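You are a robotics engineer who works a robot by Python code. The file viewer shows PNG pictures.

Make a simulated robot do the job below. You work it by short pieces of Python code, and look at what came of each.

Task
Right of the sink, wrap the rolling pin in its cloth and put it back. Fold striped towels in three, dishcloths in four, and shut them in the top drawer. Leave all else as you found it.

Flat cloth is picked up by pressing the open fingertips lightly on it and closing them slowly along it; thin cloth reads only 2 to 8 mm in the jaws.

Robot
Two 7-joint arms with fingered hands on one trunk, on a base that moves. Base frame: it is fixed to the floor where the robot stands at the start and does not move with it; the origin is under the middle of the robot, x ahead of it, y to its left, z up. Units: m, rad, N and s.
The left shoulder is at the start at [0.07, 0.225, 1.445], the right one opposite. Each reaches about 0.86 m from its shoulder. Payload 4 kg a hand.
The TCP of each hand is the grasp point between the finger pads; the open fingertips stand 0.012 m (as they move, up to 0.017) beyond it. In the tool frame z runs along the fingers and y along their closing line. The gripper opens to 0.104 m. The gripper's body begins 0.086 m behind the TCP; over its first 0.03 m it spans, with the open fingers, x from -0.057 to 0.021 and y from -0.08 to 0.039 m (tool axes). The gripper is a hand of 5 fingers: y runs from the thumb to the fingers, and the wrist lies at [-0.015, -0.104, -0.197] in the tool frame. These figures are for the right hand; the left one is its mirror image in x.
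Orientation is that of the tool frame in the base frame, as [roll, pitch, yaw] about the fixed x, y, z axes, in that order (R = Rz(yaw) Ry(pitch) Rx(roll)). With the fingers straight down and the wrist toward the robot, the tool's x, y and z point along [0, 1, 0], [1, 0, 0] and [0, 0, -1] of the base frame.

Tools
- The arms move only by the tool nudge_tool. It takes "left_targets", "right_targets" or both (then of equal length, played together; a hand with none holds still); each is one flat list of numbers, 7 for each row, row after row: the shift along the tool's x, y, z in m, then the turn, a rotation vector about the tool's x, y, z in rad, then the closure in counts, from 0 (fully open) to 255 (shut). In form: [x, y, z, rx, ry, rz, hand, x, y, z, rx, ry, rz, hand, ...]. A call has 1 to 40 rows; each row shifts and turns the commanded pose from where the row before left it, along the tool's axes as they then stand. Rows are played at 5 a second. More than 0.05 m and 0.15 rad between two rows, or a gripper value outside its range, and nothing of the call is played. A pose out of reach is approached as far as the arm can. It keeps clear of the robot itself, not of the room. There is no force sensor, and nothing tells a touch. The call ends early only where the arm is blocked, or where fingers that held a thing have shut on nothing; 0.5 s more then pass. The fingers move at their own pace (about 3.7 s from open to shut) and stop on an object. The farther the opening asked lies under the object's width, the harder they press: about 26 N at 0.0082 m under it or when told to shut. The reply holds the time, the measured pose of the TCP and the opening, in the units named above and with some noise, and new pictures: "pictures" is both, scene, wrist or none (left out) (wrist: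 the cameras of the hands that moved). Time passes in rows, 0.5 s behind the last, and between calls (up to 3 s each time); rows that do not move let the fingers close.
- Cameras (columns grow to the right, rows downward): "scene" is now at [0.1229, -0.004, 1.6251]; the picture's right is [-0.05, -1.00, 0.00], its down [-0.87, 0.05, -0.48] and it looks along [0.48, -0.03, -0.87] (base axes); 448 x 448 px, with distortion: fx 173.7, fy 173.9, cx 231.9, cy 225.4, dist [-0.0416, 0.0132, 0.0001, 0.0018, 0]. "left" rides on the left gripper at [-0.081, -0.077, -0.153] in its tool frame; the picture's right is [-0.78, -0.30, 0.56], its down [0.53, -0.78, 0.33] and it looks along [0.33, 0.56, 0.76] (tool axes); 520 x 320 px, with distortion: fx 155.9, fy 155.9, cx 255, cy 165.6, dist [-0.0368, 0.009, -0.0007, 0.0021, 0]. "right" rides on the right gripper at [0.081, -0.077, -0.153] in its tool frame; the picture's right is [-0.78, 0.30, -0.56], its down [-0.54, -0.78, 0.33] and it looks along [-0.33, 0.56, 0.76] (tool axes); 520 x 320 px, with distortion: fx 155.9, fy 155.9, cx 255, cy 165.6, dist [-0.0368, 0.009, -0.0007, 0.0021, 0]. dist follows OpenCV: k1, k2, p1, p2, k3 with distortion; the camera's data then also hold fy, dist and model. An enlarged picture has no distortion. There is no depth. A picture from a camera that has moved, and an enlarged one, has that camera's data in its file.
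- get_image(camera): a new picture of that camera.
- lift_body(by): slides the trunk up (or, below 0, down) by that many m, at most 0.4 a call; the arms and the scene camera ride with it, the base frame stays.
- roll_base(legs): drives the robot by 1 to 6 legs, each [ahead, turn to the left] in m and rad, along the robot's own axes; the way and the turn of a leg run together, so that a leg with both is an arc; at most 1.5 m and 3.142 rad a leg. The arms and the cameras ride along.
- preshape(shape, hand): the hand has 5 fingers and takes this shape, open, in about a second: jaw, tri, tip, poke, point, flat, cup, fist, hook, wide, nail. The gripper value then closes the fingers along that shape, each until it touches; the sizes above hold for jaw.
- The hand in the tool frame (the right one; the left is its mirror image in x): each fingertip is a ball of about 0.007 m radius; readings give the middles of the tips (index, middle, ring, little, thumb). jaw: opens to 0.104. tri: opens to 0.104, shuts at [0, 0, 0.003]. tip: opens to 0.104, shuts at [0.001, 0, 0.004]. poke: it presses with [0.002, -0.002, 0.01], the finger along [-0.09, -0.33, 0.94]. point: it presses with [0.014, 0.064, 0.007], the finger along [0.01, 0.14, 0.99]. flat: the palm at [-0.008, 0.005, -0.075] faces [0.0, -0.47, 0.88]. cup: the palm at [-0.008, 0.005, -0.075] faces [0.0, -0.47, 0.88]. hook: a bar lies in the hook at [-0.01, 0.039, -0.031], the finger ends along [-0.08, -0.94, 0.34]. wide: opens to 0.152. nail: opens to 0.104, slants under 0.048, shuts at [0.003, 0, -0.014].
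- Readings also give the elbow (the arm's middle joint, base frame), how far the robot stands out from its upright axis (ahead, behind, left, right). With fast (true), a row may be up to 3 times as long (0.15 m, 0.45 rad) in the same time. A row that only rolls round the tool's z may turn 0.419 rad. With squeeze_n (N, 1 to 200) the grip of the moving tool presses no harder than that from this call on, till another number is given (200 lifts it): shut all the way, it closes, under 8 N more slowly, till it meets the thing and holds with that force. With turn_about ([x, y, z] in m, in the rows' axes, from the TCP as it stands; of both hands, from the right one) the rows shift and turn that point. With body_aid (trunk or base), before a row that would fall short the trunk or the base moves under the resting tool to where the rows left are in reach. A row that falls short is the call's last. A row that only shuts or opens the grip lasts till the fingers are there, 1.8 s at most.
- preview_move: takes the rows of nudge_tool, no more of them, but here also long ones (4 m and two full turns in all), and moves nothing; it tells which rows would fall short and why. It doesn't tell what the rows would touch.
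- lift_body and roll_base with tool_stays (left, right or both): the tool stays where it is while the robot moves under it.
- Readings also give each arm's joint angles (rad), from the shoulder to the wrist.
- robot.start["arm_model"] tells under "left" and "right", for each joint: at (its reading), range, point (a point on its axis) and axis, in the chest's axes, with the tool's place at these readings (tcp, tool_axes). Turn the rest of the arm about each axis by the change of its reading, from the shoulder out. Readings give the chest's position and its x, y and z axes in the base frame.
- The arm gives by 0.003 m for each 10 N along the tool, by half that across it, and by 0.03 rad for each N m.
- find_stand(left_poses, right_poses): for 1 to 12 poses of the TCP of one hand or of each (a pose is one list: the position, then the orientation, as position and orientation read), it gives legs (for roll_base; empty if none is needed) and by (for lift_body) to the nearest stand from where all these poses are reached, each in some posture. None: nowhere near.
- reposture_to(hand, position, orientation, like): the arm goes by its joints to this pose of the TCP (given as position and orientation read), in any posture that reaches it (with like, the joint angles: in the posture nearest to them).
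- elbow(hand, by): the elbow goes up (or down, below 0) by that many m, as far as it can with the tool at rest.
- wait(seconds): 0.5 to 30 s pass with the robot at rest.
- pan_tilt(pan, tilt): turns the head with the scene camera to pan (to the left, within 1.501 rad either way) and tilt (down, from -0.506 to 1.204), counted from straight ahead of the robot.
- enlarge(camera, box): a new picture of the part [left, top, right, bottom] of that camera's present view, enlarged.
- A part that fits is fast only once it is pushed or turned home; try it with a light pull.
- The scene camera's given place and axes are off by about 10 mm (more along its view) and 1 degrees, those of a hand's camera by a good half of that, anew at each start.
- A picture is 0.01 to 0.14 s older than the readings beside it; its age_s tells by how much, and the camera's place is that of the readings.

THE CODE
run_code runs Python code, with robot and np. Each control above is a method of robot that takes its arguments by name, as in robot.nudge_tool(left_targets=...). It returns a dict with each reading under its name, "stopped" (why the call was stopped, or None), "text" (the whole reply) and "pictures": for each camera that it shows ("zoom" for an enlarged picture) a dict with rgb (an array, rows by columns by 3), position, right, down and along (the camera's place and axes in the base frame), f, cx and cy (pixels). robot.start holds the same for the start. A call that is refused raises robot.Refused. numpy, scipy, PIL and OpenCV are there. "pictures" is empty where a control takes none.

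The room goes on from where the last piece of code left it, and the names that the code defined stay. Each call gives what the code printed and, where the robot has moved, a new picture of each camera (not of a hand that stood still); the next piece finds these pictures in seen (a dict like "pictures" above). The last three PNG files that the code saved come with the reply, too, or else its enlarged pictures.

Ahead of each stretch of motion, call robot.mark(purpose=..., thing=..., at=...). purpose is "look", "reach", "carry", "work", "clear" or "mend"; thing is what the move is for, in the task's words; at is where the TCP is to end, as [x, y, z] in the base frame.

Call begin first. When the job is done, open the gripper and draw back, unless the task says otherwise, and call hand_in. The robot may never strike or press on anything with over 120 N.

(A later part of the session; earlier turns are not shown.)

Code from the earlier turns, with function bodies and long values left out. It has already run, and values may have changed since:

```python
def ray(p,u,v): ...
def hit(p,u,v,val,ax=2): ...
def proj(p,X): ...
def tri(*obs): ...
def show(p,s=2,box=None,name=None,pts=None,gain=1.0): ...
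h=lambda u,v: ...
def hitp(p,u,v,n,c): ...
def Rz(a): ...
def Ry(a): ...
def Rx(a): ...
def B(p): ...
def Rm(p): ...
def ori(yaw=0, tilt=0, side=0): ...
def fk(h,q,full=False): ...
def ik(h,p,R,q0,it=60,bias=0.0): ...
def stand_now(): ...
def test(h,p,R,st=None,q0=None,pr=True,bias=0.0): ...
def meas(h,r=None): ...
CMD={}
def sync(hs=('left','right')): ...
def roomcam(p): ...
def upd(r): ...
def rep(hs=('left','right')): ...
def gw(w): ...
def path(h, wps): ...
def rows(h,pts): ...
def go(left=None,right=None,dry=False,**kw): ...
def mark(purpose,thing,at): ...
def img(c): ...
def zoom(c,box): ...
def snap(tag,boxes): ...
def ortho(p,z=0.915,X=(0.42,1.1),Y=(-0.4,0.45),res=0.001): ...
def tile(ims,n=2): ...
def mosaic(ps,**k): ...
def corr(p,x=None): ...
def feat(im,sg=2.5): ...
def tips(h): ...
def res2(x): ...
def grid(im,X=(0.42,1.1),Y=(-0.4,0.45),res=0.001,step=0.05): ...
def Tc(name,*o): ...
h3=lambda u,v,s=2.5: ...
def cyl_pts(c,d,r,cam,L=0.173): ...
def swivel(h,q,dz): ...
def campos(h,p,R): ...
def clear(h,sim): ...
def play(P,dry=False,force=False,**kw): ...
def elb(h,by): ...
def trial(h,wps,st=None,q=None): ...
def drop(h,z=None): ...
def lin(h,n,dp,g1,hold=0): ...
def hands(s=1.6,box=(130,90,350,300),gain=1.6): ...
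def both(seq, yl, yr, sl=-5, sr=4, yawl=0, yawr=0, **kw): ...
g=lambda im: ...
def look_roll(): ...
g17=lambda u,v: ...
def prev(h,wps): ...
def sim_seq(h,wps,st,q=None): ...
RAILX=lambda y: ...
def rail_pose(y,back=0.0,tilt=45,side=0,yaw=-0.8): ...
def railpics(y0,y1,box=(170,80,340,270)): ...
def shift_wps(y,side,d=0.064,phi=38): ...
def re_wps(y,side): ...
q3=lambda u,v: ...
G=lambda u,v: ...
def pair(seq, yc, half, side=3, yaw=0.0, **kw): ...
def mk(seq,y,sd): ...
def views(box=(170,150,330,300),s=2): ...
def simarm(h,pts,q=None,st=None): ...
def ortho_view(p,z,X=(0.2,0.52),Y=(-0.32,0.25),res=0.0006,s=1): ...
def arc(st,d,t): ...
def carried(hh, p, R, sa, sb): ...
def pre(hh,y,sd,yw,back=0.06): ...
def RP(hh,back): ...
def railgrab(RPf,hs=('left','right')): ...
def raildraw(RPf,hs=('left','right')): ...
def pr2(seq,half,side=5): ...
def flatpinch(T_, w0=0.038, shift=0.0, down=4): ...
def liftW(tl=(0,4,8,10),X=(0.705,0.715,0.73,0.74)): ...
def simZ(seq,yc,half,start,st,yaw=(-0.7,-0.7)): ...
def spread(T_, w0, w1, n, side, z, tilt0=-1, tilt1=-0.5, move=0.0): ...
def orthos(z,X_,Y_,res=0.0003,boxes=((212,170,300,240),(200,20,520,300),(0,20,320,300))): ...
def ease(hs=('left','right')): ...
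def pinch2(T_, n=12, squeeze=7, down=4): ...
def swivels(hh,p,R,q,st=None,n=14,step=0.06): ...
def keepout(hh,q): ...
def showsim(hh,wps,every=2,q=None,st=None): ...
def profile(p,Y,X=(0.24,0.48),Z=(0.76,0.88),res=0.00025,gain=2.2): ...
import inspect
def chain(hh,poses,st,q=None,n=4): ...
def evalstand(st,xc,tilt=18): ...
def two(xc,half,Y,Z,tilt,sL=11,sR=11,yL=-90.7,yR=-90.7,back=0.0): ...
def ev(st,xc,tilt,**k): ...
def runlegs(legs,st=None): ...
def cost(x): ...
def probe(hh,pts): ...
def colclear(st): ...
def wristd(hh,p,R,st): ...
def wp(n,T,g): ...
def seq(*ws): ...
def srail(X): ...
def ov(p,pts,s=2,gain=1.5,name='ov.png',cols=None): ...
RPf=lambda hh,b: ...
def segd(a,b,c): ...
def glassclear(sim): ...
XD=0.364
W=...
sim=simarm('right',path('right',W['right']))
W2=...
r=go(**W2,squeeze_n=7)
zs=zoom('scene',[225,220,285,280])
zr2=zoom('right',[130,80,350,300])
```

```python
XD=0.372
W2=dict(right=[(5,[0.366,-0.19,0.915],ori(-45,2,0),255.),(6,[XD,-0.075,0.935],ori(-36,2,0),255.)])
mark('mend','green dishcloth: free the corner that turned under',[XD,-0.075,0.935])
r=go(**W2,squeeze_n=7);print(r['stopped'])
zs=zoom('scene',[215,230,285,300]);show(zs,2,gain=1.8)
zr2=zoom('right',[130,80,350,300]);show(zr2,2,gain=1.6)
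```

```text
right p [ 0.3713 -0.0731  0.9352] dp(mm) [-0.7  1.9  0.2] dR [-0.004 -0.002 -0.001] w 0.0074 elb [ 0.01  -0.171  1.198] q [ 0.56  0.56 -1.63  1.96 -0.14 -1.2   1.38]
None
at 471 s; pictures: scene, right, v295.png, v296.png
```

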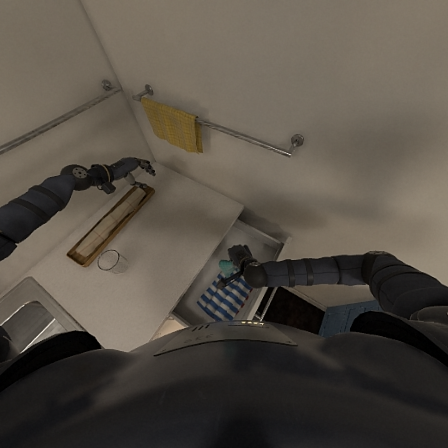

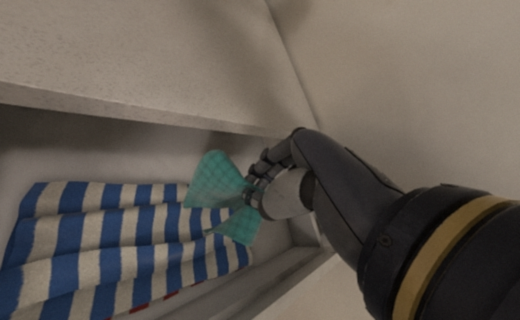

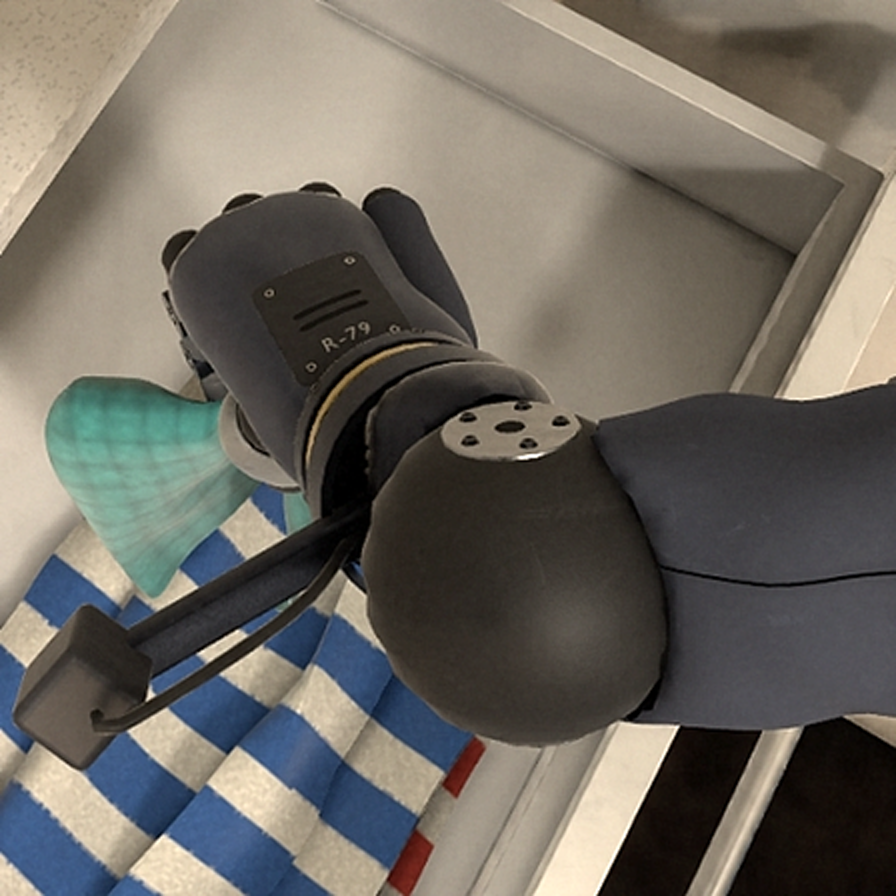

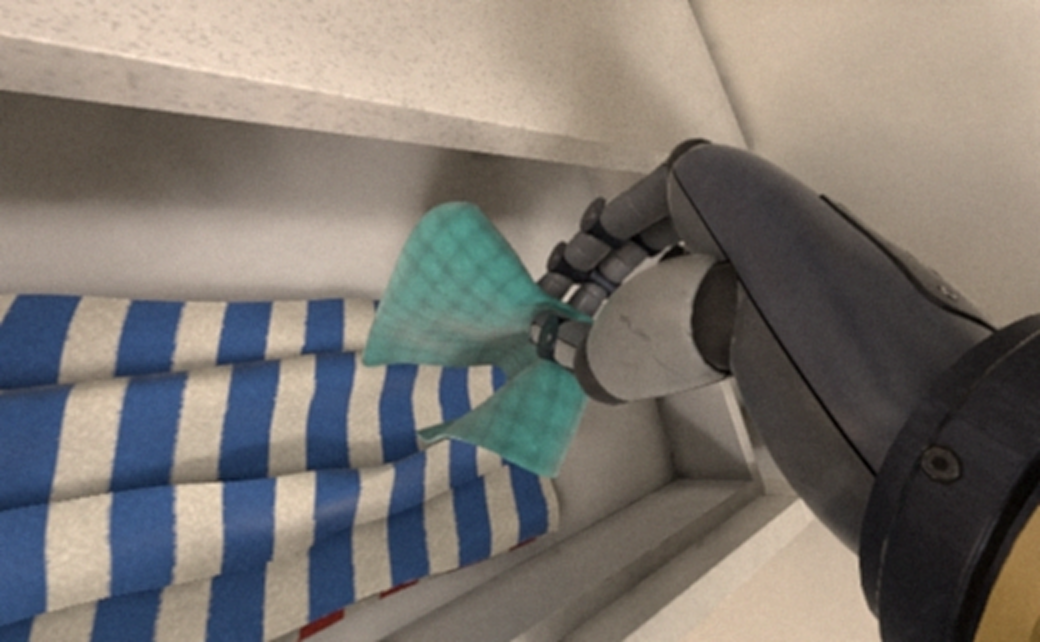

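```python
W2=dict(right=[(4,[XD,-0.10,0.897],ori(-38,2,0),255.),(4,[XD-0.002,-0.145,0.868],ori(-50,1,0),255.),(5,[XD-0.004,-0.195,0.828],ori(-72,0,0),255.)])
mark('work','green dishcloth: lay it folded in four in the drawer',[XD,-0.225,0.79])
r=go(**W2,squeeze_n=7);print(r['stopped'])
zs=zoom('scene',[220,225,280,285]);show(zs,2,gain=1.8)
zr2=zoom('right',[130,100,350,320]);show(zr2,2,gain=1.6)
```

```text
right p [ 0.3681 -0.1934  0.8288] dp(mm) [0.1 1.6 0.8] dR [-0.003 -0.003  0.002] w 0.0074 elb [ 0.047 -0.136  1.168] q [ 0.48  0.4  -1.42  1.4  -0.13 -1.16  1.74]
None
at 475 s; pictures: scene, right, v297.png, v298.png
```

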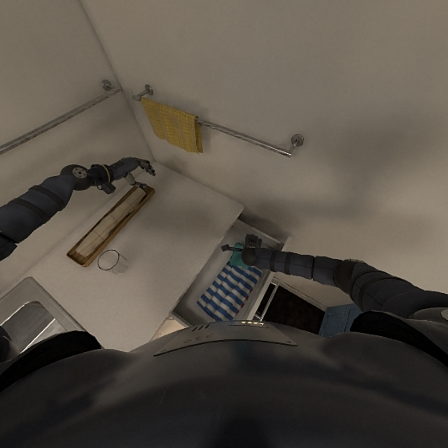

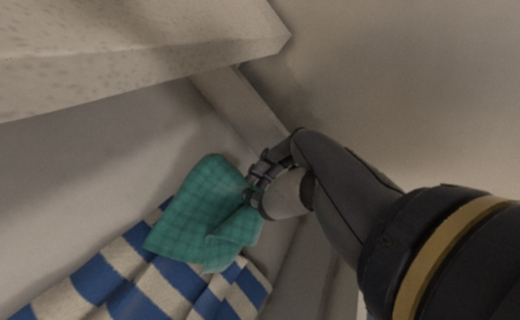

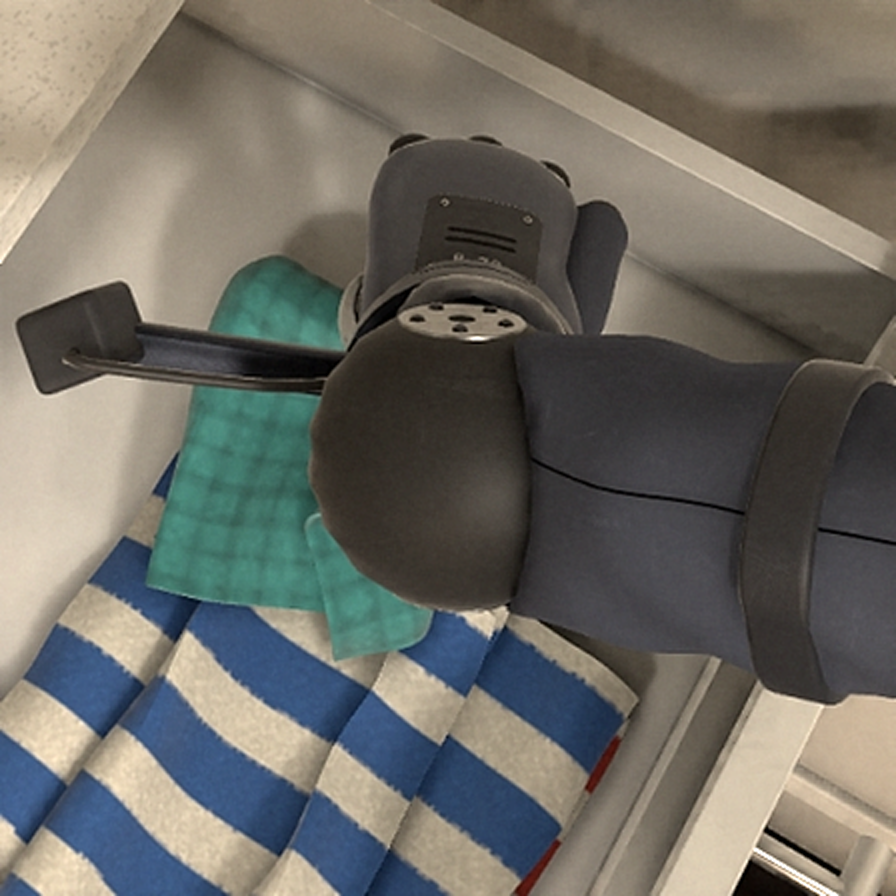

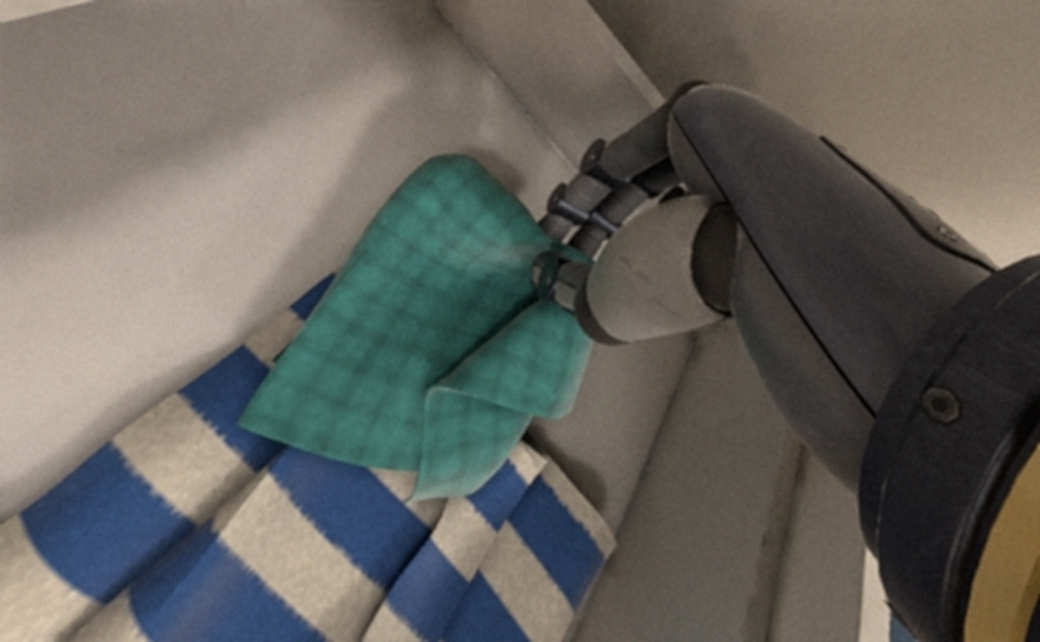

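```python
print(hit(corr(zr2),*h(240,427),0.79,2),hit(corr(zr2),*h(413,498),0.795,2))
W2=dict(right=[(4,[0.373,-0.218,0.802],ori(-76,2,0),255.),(3,[0.377,-0.228,0.790],ori(-78,6,0),255.),
   (3,[0.377,-0.224,0.792],ori(-78,8,0),gw(0.018)),(3,[0.377,-0.223,0.805],ori(-78,10,0),gw(0.026)),(4,[0.377,-0.222,0.86],ori(-76,8,0),gw(0.03)),(4,[0.365,-0.20,0.90],ori(-60,2,0),gw(0.03))])
go(**W2,dry=True)
mark('work','green dishcloth: lay it folded in four in the drawer',[0.377,-0.228,0.79])
r=go(right=W2['right'][:2],squeeze_n=7);print(r['stopped'])
za=zoom('right',[130,100,350,320]);show(za,2,gain=1.6)
if not r['stopped']:
    mark('clear','green dishcloth in the drawer',[0.365,-0.20,0.90])
    r=go(right=W2['right'][2:]);print(r['stopped'])
zs=zoom('scene',[220,225,280,285]);show(zs,2,gain=1.8)
zr2=zoom('right',[130,100,350,320]);show(zr2,2,gain=1.6)
```

```text
[ 0.4054 -0.0864  0.79  ] [ 0.3455 -0.1024  0.795 ]
right wall 0.098 rail 0.144 ikerr 0.000 end elbow [ 0.0182 -0.1849  1.2101] q [ 0.62  0.57 -1.54  1.7  -0.04 -1.18  1.62] min|q6| 1.07
right rows 21 step 0.016 turn 0.101
every row is in reach
right p [ 0.3773 -0.2262  0.7912] dp(mm) [0.3 1.8 1.2] dR [-0.004 -0.001 -0.   ] w 0.0074 elb [ 0.084 -0.115  1.157] q [ 0.47  0.26 -1.42  1.1  -0.27 -1.09  1.9 ]
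None
right p [ 0.3645 -0.1983  0.9014] dp(mm) [-0.5  1.7  1.4] dR [-0.006 -0.001  0.001] w 0.0285 elb [ 0.011 -0.175  1.201] q [ 0.56  0.57 -1.46  1.71 -0.07 -1.18  1.57]
None
at 480 s; pictures: scene, right, v299.png, v300.png, v301.png
```

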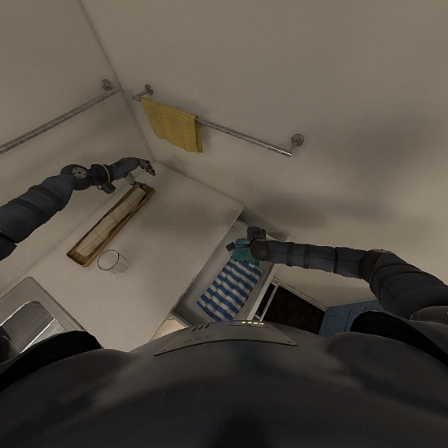

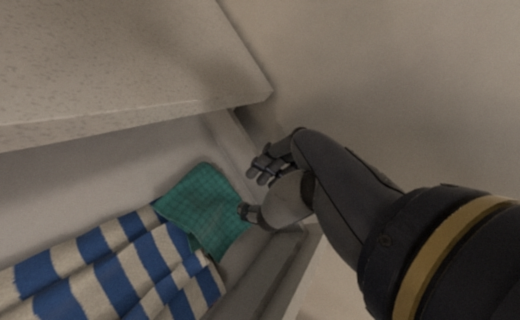

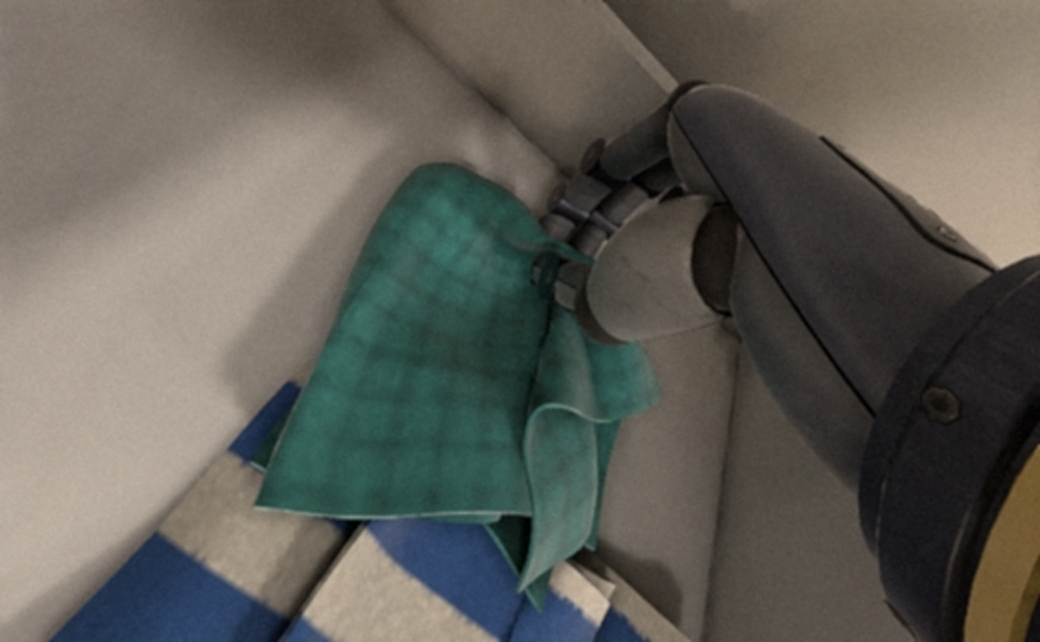

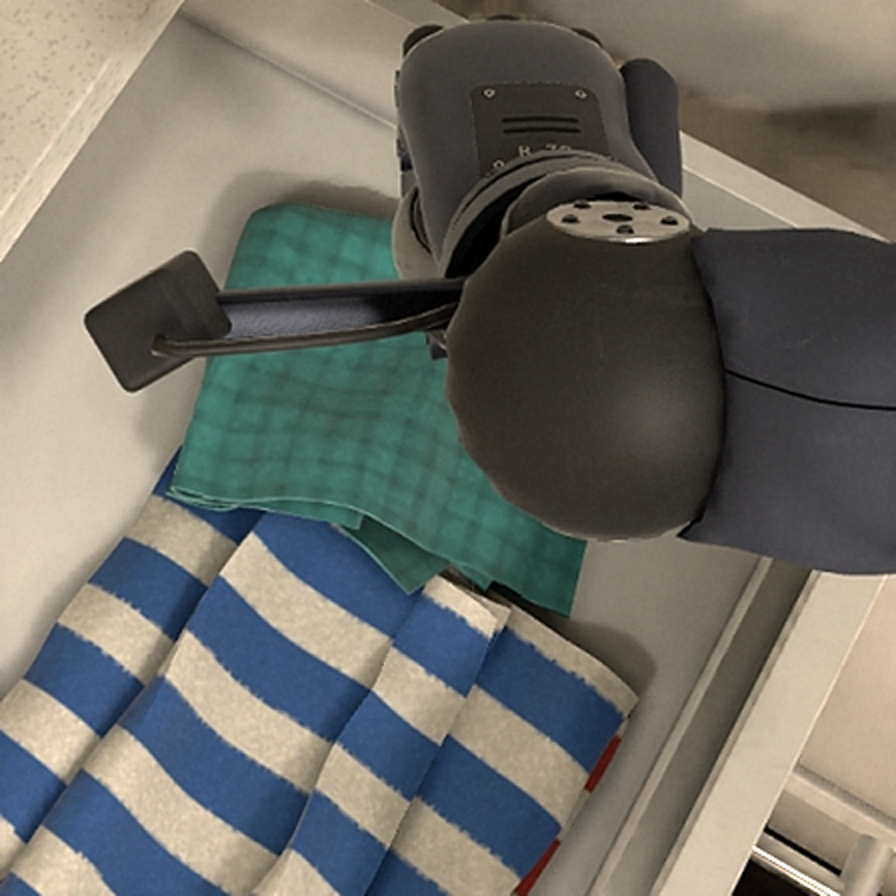

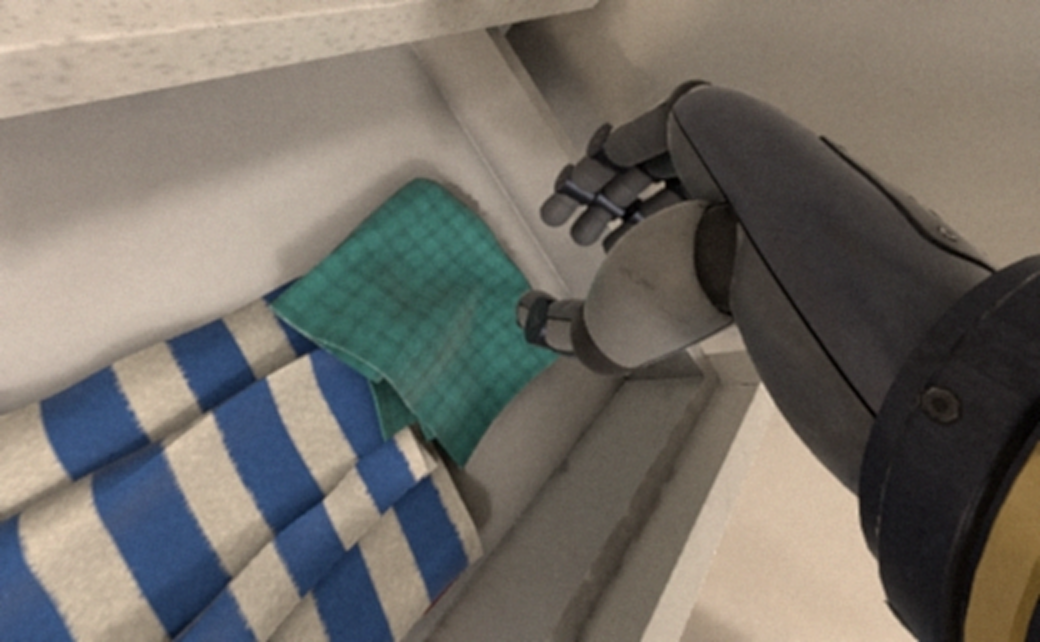

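```python
zs2=zoom('scene',[228,250,264,272]);show(zs2,2,gain=2.0)
zr3=zoom('right',[160,195,250,270]);show(zr3,2,gain=2.0)
im=ortho_view(zr2,0.782,X=(0.24,0.48),Y=(-0.30,-0.06),res=0.0003)
print(type(im))
for nm,a,b in [('top fold-side rear',(168,492),(272,306)),('top hem rear',(570,617),(462,465)),('bottom c1',(412,592),(386,441)),('bottom c2',(490,589),(428,439)),('pleat',(360,527),(370,380)),('front +X',(275,203),(420,179))]:
    Tc(nm,(zs,*h(*a)),(zr2,*h(*b)))
```

```text
<class 'numpy.ndarray'>
top fold-side rear [ 0.4153 -0.1191  0.8008] [0.0002, 0.0002]
top hem rear [ 0.2829 -0.1603  0.7662] [0.0011, 0.0011]
bottom c1 [ 0.3307 -0.1298  0.8003] [0.0017, 0.0017]
bottom c2 [ 0.3104 -0.1514  0.775 ] [0.0019, 0.0019]
pleat [ 0.3573 -0.1409  0.793 ] [0.0033, 0.0033]
front +X [ 0.4603 -0.27    0.7001] [0.0022, 0.0022]
at 480 s; pictures: v302.png, v303.png
```

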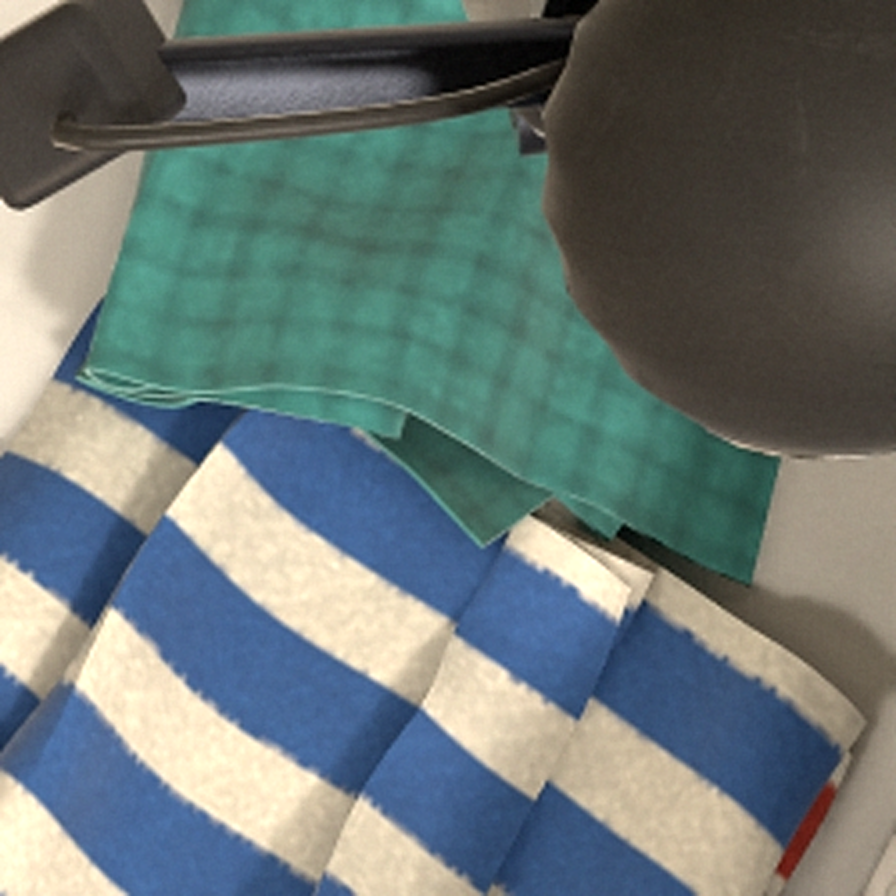

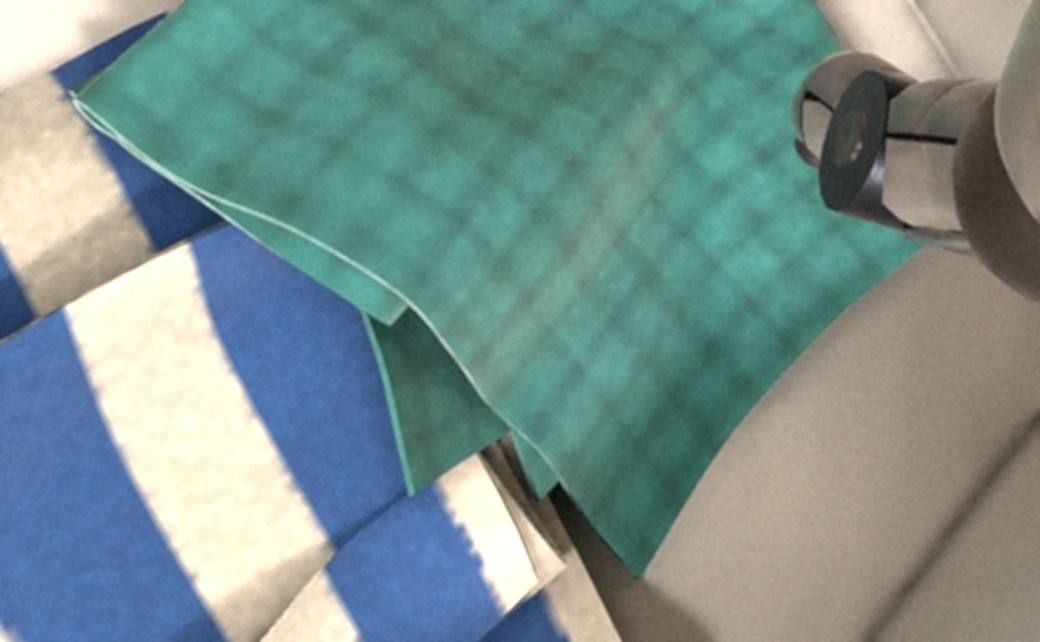

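```python
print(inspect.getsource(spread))
W=dict(right=[(7,[0.362,-0.14,0.85],ori(-17,-4,0),gw(0.054))])
go(**W,dry=True)
mark('mend','green dishcloth: open the pleat in its lower half',[0.362,-0.14,0.85])
r=go(**W);print(r['stopped'])
zs=zoom('scene',[220,225,280,285]);show(zs,2,gain=1.8)
zr2=zoom('right',[140,130,330,320]);show(zr2,2,gain=1.6)
```

```text
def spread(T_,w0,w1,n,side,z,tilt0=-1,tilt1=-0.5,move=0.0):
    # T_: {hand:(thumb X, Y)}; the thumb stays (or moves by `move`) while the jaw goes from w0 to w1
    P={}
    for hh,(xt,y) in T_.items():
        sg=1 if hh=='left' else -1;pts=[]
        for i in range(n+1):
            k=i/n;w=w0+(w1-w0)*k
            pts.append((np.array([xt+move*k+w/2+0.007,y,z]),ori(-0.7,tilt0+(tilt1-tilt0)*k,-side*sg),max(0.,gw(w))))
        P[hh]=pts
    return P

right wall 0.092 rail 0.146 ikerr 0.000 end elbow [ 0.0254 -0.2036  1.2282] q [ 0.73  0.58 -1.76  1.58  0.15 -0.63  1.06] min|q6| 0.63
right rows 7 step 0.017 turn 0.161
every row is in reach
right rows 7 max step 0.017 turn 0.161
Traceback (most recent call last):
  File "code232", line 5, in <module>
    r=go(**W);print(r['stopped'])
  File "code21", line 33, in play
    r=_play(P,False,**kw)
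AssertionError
at 480 s; pictures: scene
```

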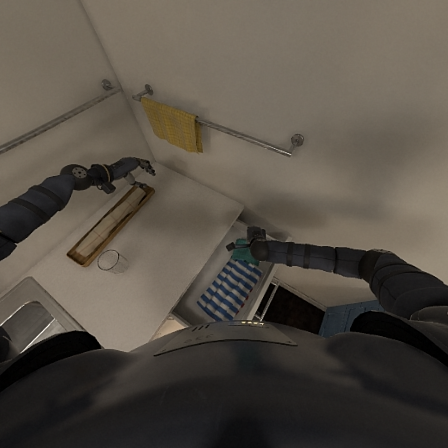

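```python
W=dict(right=[(9,[0.362,-0.14,0.85],ori(-17,-4,0),gw(0.054))])
r=go(**W);print(r['stopped'])
zs=zoom('scene',[220,225,280,285]);show(zs,2,gain=1.8)
zr2=zoom('right',[140,130,330,320]);show(zr2,2,gain=1.6)
```

```text
right p [ 0.3624 -0.1386  0.8507] dp(mm) [0.4 1.4 0.7] dR [-0.005 -0.007  0.002] w 0.053 elb [ 0.024 -0.202  1.227] q [ 0.72  0.59 -1.75  1.59  0.13 -0.63  1.07]
None
at 482 s; pictures: scene, right, v304.png, v305.png
```

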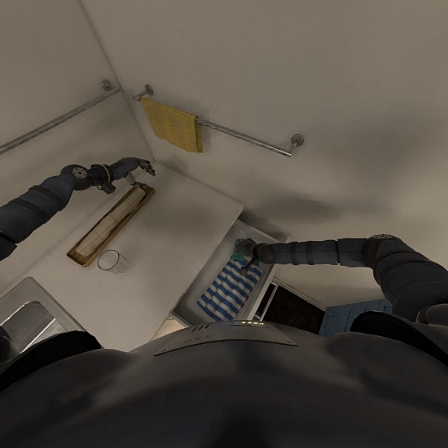

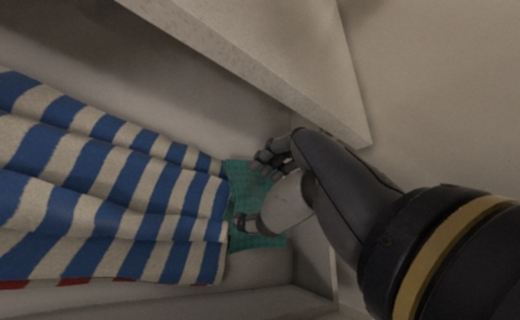

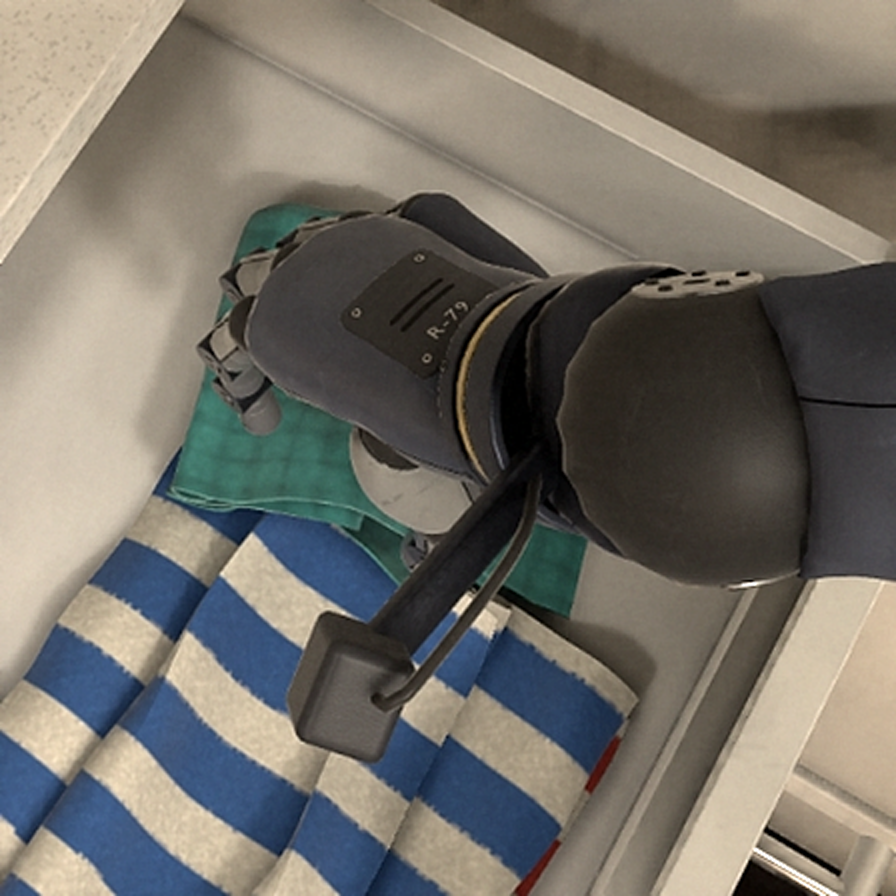

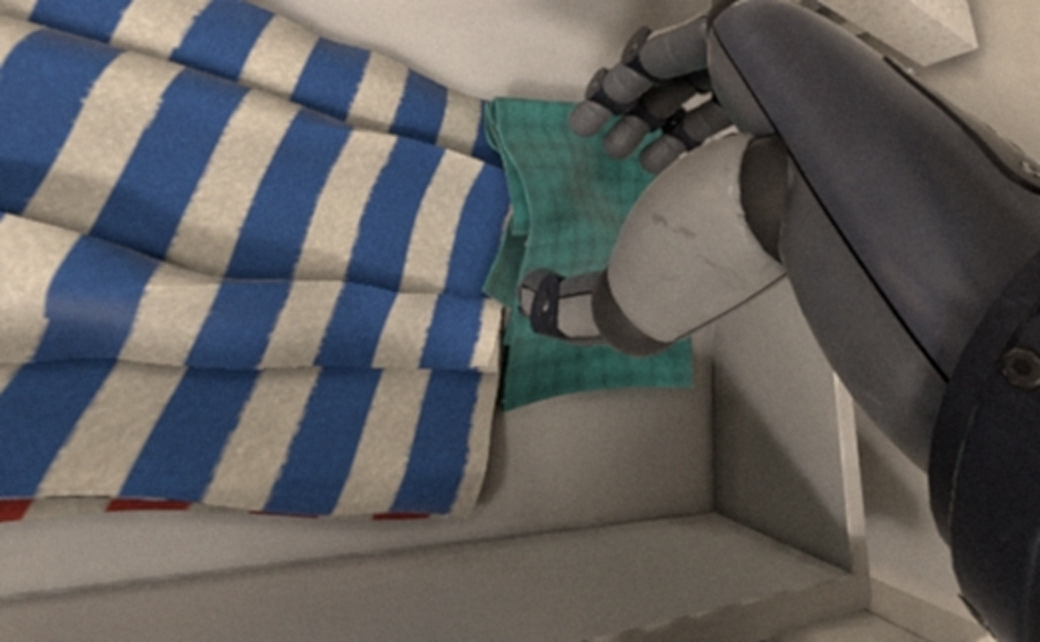

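```python
zr4=zoom('right',[205,150,305,260]);show(zr4,2,gain=2.0)
C1=Tc('c1',(zr3,*h(410,494)),(zr2,*h(483,291)))
Tc('c1 w scene',(zr3,*h(410,494)),(zr2,*h(483,291)),(zs2,*h(485,547)))
Tc('pleat',(zr3,*h(390,323)),(zr2,*h(514,234)),(zs2,*h(402,437)))
Tc('closed rear',(zr3,*h(74,93)),(zr2,*h(495,98)),(zs2,*h(85,372)))
Tc('top hem rear',(zr3,*h(640,577)),(zr2,*h(505,410)),(zs2,*h(752,582)))
Tc('towel hem corner',(zr3,*h(532,592)),(zr2,*h(492,372)),(zs2,*h(627,612)))
print('hem front',hit(corr(zr2),*h(692,388),0.78,2), 'closed front',hit(corr(zs),*h(262,207),0.785,2))
print(tips('right'))
```

```text
c1 [ 0.3305 -0.129   0.795 ] [0.0004, 0.0004]
c1 w scene [ 0.3305 -0.1298  0.7958] [0.0013, 0.0008, 0.0019]
pleat [ 0.3556 -0.1411  0.7941] [0.0011, 0.001, 0.0021]
closed rear [ 0.4162 -0.1203  0.7963] [0.0012, 0.0004, 0.0013]
top hem rear [ 0.2829 -0.1583  0.7716] [0.0011, 0.0009, 0.0019]
towel hem corner [ 0.3011 -0.1374  0.7916] [0.0017, 0.0026, 0.0013]
hem front [ 0.2946 -0.2618  0.78  ] closed front [ 0.4442 -0.2314  0.785 ]
[[ 0.3949 -0.1423  0.8445]
 [ 0.391  -0.1589  0.8449]
 [ 0.3874 -0.1759  0.8484]
 [ 0.3855 -0.1893  0.8609]
 [ 0.3285 -0.1283  0.8503]]
at 482 s; pictures: v306.png
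```

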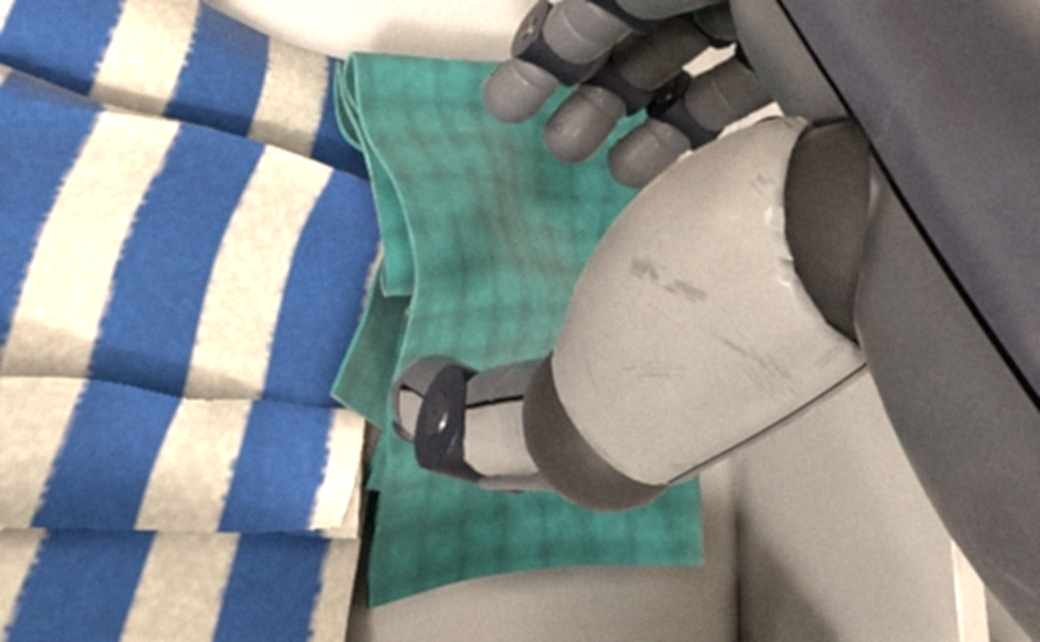

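```python
def spread2(th,yaw,w0,w1,n,zt,zf):
    # th: thumb place; zt, zf: heights of the thumb's and fingers' tip centres
    d=np.array([np.cos(np.radians(yaw)),np.sin(np.radians(yaw))]);pts=[]
    for i in range(n+1):
        w=w0+(w1-w0)*i/n;t=-np.degrees((zt-zf-0.001)/(w+0.014))
        pts.append((np.r_[np.array(th)+d*(w/2+0.008),(zt+zf)/2+0.0033],ori(yaw,t,0),max(0.,gw(w))))
    return pts
sp=spread2([0.3345,-0.1355],-15,0.060,0.104,11,0.7905,0.7835)
p1,R1,g1=sp[0]
P=path('right',[(3,p1+[0,0,0.018],R1,g1),(4,p1,R1,g1)])+[sp[0]]
mark('mend','green dishcloth: open the pleat in its lower half',list(sp[-1][0]))
r=play({'right':P});print(r['stopped']);print(tips('right'))
za=zoom('right',[170,130,330,300]);show(za,2,gain=1.8)
```

```text
right p [ 0.3711 -0.144   0.7914] dp(mm) [-0.1  1.3  1.1] dR [-0.005 -0.005 -0.002] w 0.0595 elb [ 0.056 -0.182  1.204] q [ 0.68  0.46 -1.78  1.3   0.11 -0.47  1.07]
None
[[ 0.4073 -0.1465  0.7845]
 [ 0.4033 -0.1641  0.7843]
 [ 0.3988 -0.1805  0.7892]
 [ 0.3984 -0.1948  0.8002]
 [ 0.3335 -0.134   0.7914]]
at 484 s; pictures: scene, right, v307.png
```

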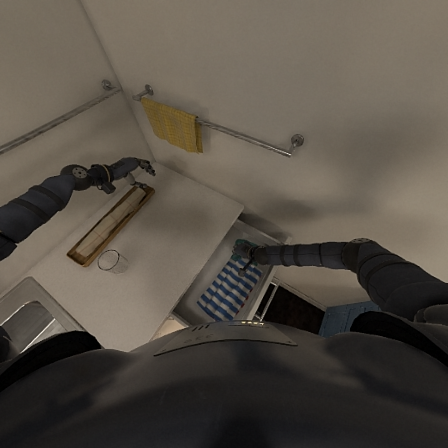

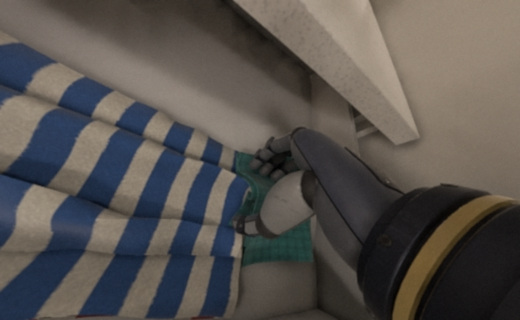

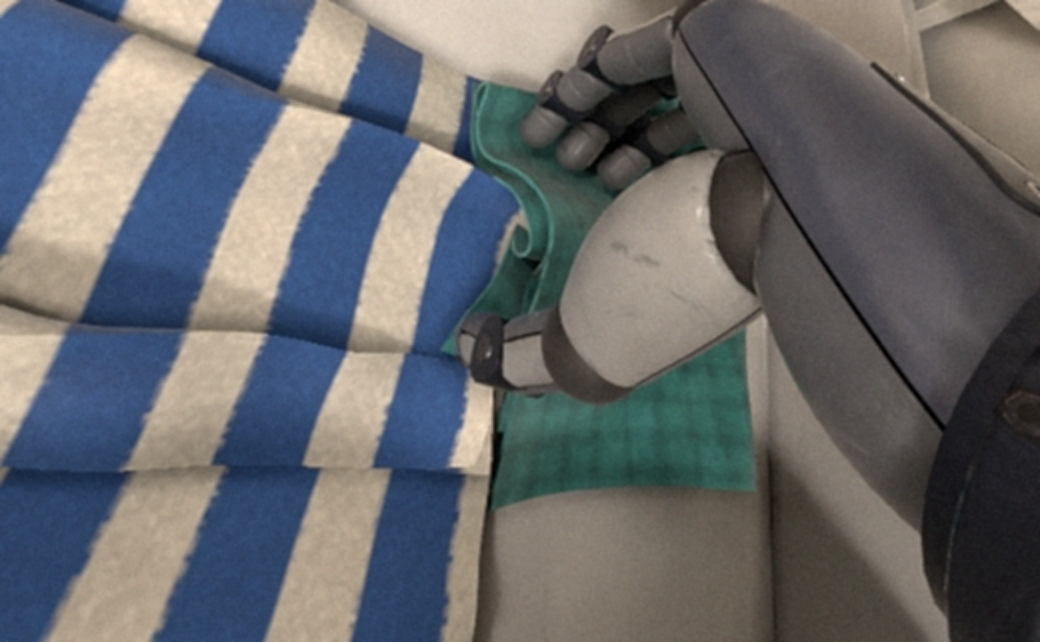

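```python
sp=spread2([0.3345,-0.136],-15,0.060,0.104,11,0.7872,0.7826)
r=play({'right':[sp[0],sp[0]]+sp[1:]+[sp[-1]]});print(r['stopped']);print(tips('right'))
za=zoom('right',[170,130,330,300]);show(za,2,gain=1.8)
zs=zoom('scene',[220,225,280,285]);show(zs,2,gain=1.8)
```

```text
right p [ 0.3919 -0.1509  0.7892] dp(mm) [-0.5  0.7  1. ] dR [-0.004 -0.003 -0.004] w 0.1004 elb [ 0.063 -0.173  1.197] q [ 0.65  0.42 -1.73  1.23  0.06 -0.42  1.08]
None
[[ 0.4504 -0.16    0.7848]
 [ 0.4456 -0.1774  0.7834]
 [ 0.4421 -0.1927  0.7879]
 [ 0.4347 -0.2074  0.8054]
 [ 0.3334 -0.1347  0.7892]]
at 487 s; pictures: scene, right, v308.png, v309.png
```

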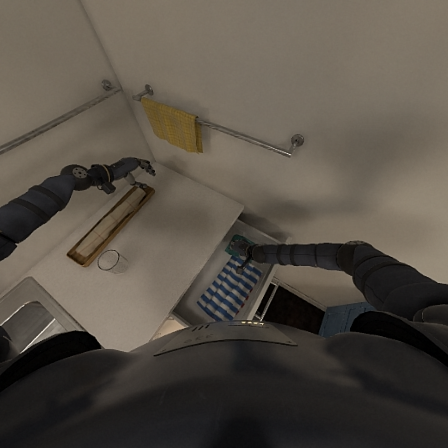

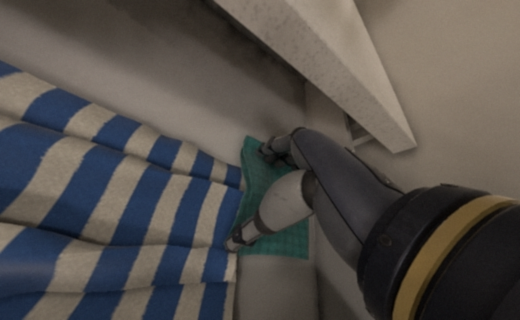

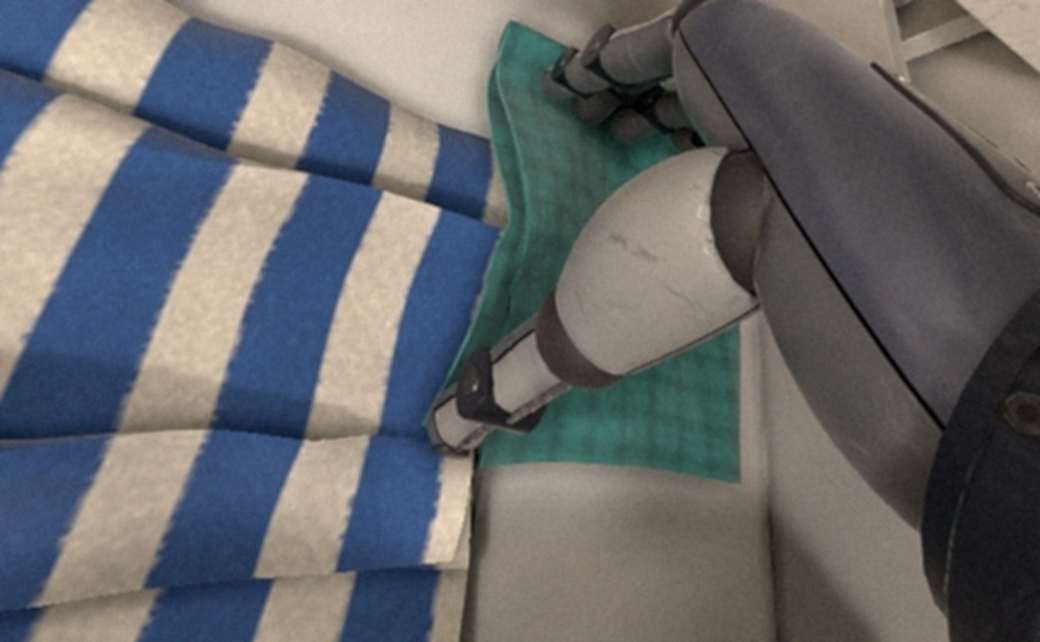

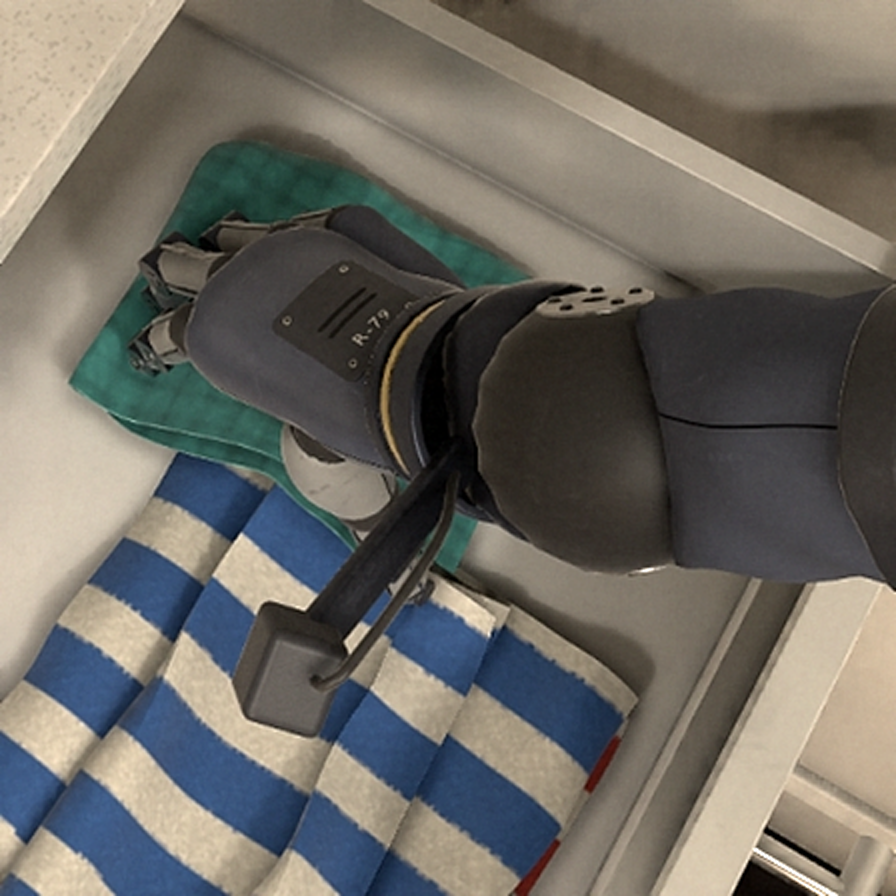

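```python
p,R=CMD['right']
W=dict(right=[(3,p+[-0.002,0,0.025],R,None),(5,[0.385,-0.14,0.90],ori(-35,4,0),gw(0.07)),(6,[0.40,-0.10,1.01],ori(-60,10,2),gw(0.04))])
go(**W,dry=True)
mark('clear','green dishcloth in the drawer',[0.40,-0.10,1.01])
r=go(**W);print(r['stopped'])
zs=zoom('scene',[220,222,280,282]);show(zs,2,gain=1.8)
zr2=zoom('right',[120,170,300,320]);show(zr2,2,gain=1.6)
```

```text
right wall 0.105 rail 0.149 ikerr 0.000 end elbow [ 0.0383 -0.1371  1.1694] q [ 0.46  0.42 -1.43  2.05 -0.3  -1.61  1.51] min|q6| 0.42
right rows 14 step 0.026 turn 0.097
every row is in reach
right p [ 0.3991 -0.0983  1.0113] dp(mm) [-0.9  1.7  1.3] dR [-0.003 -0.004 -0.005] w 0.0403 elb [ 0.037 -0.135  1.168] q [ 0.46  0.42 -1.43  2.05 -0.31 -1.62  1.51]
None
at 490 s; pictures: scene, right, v310.png, v311.png
```

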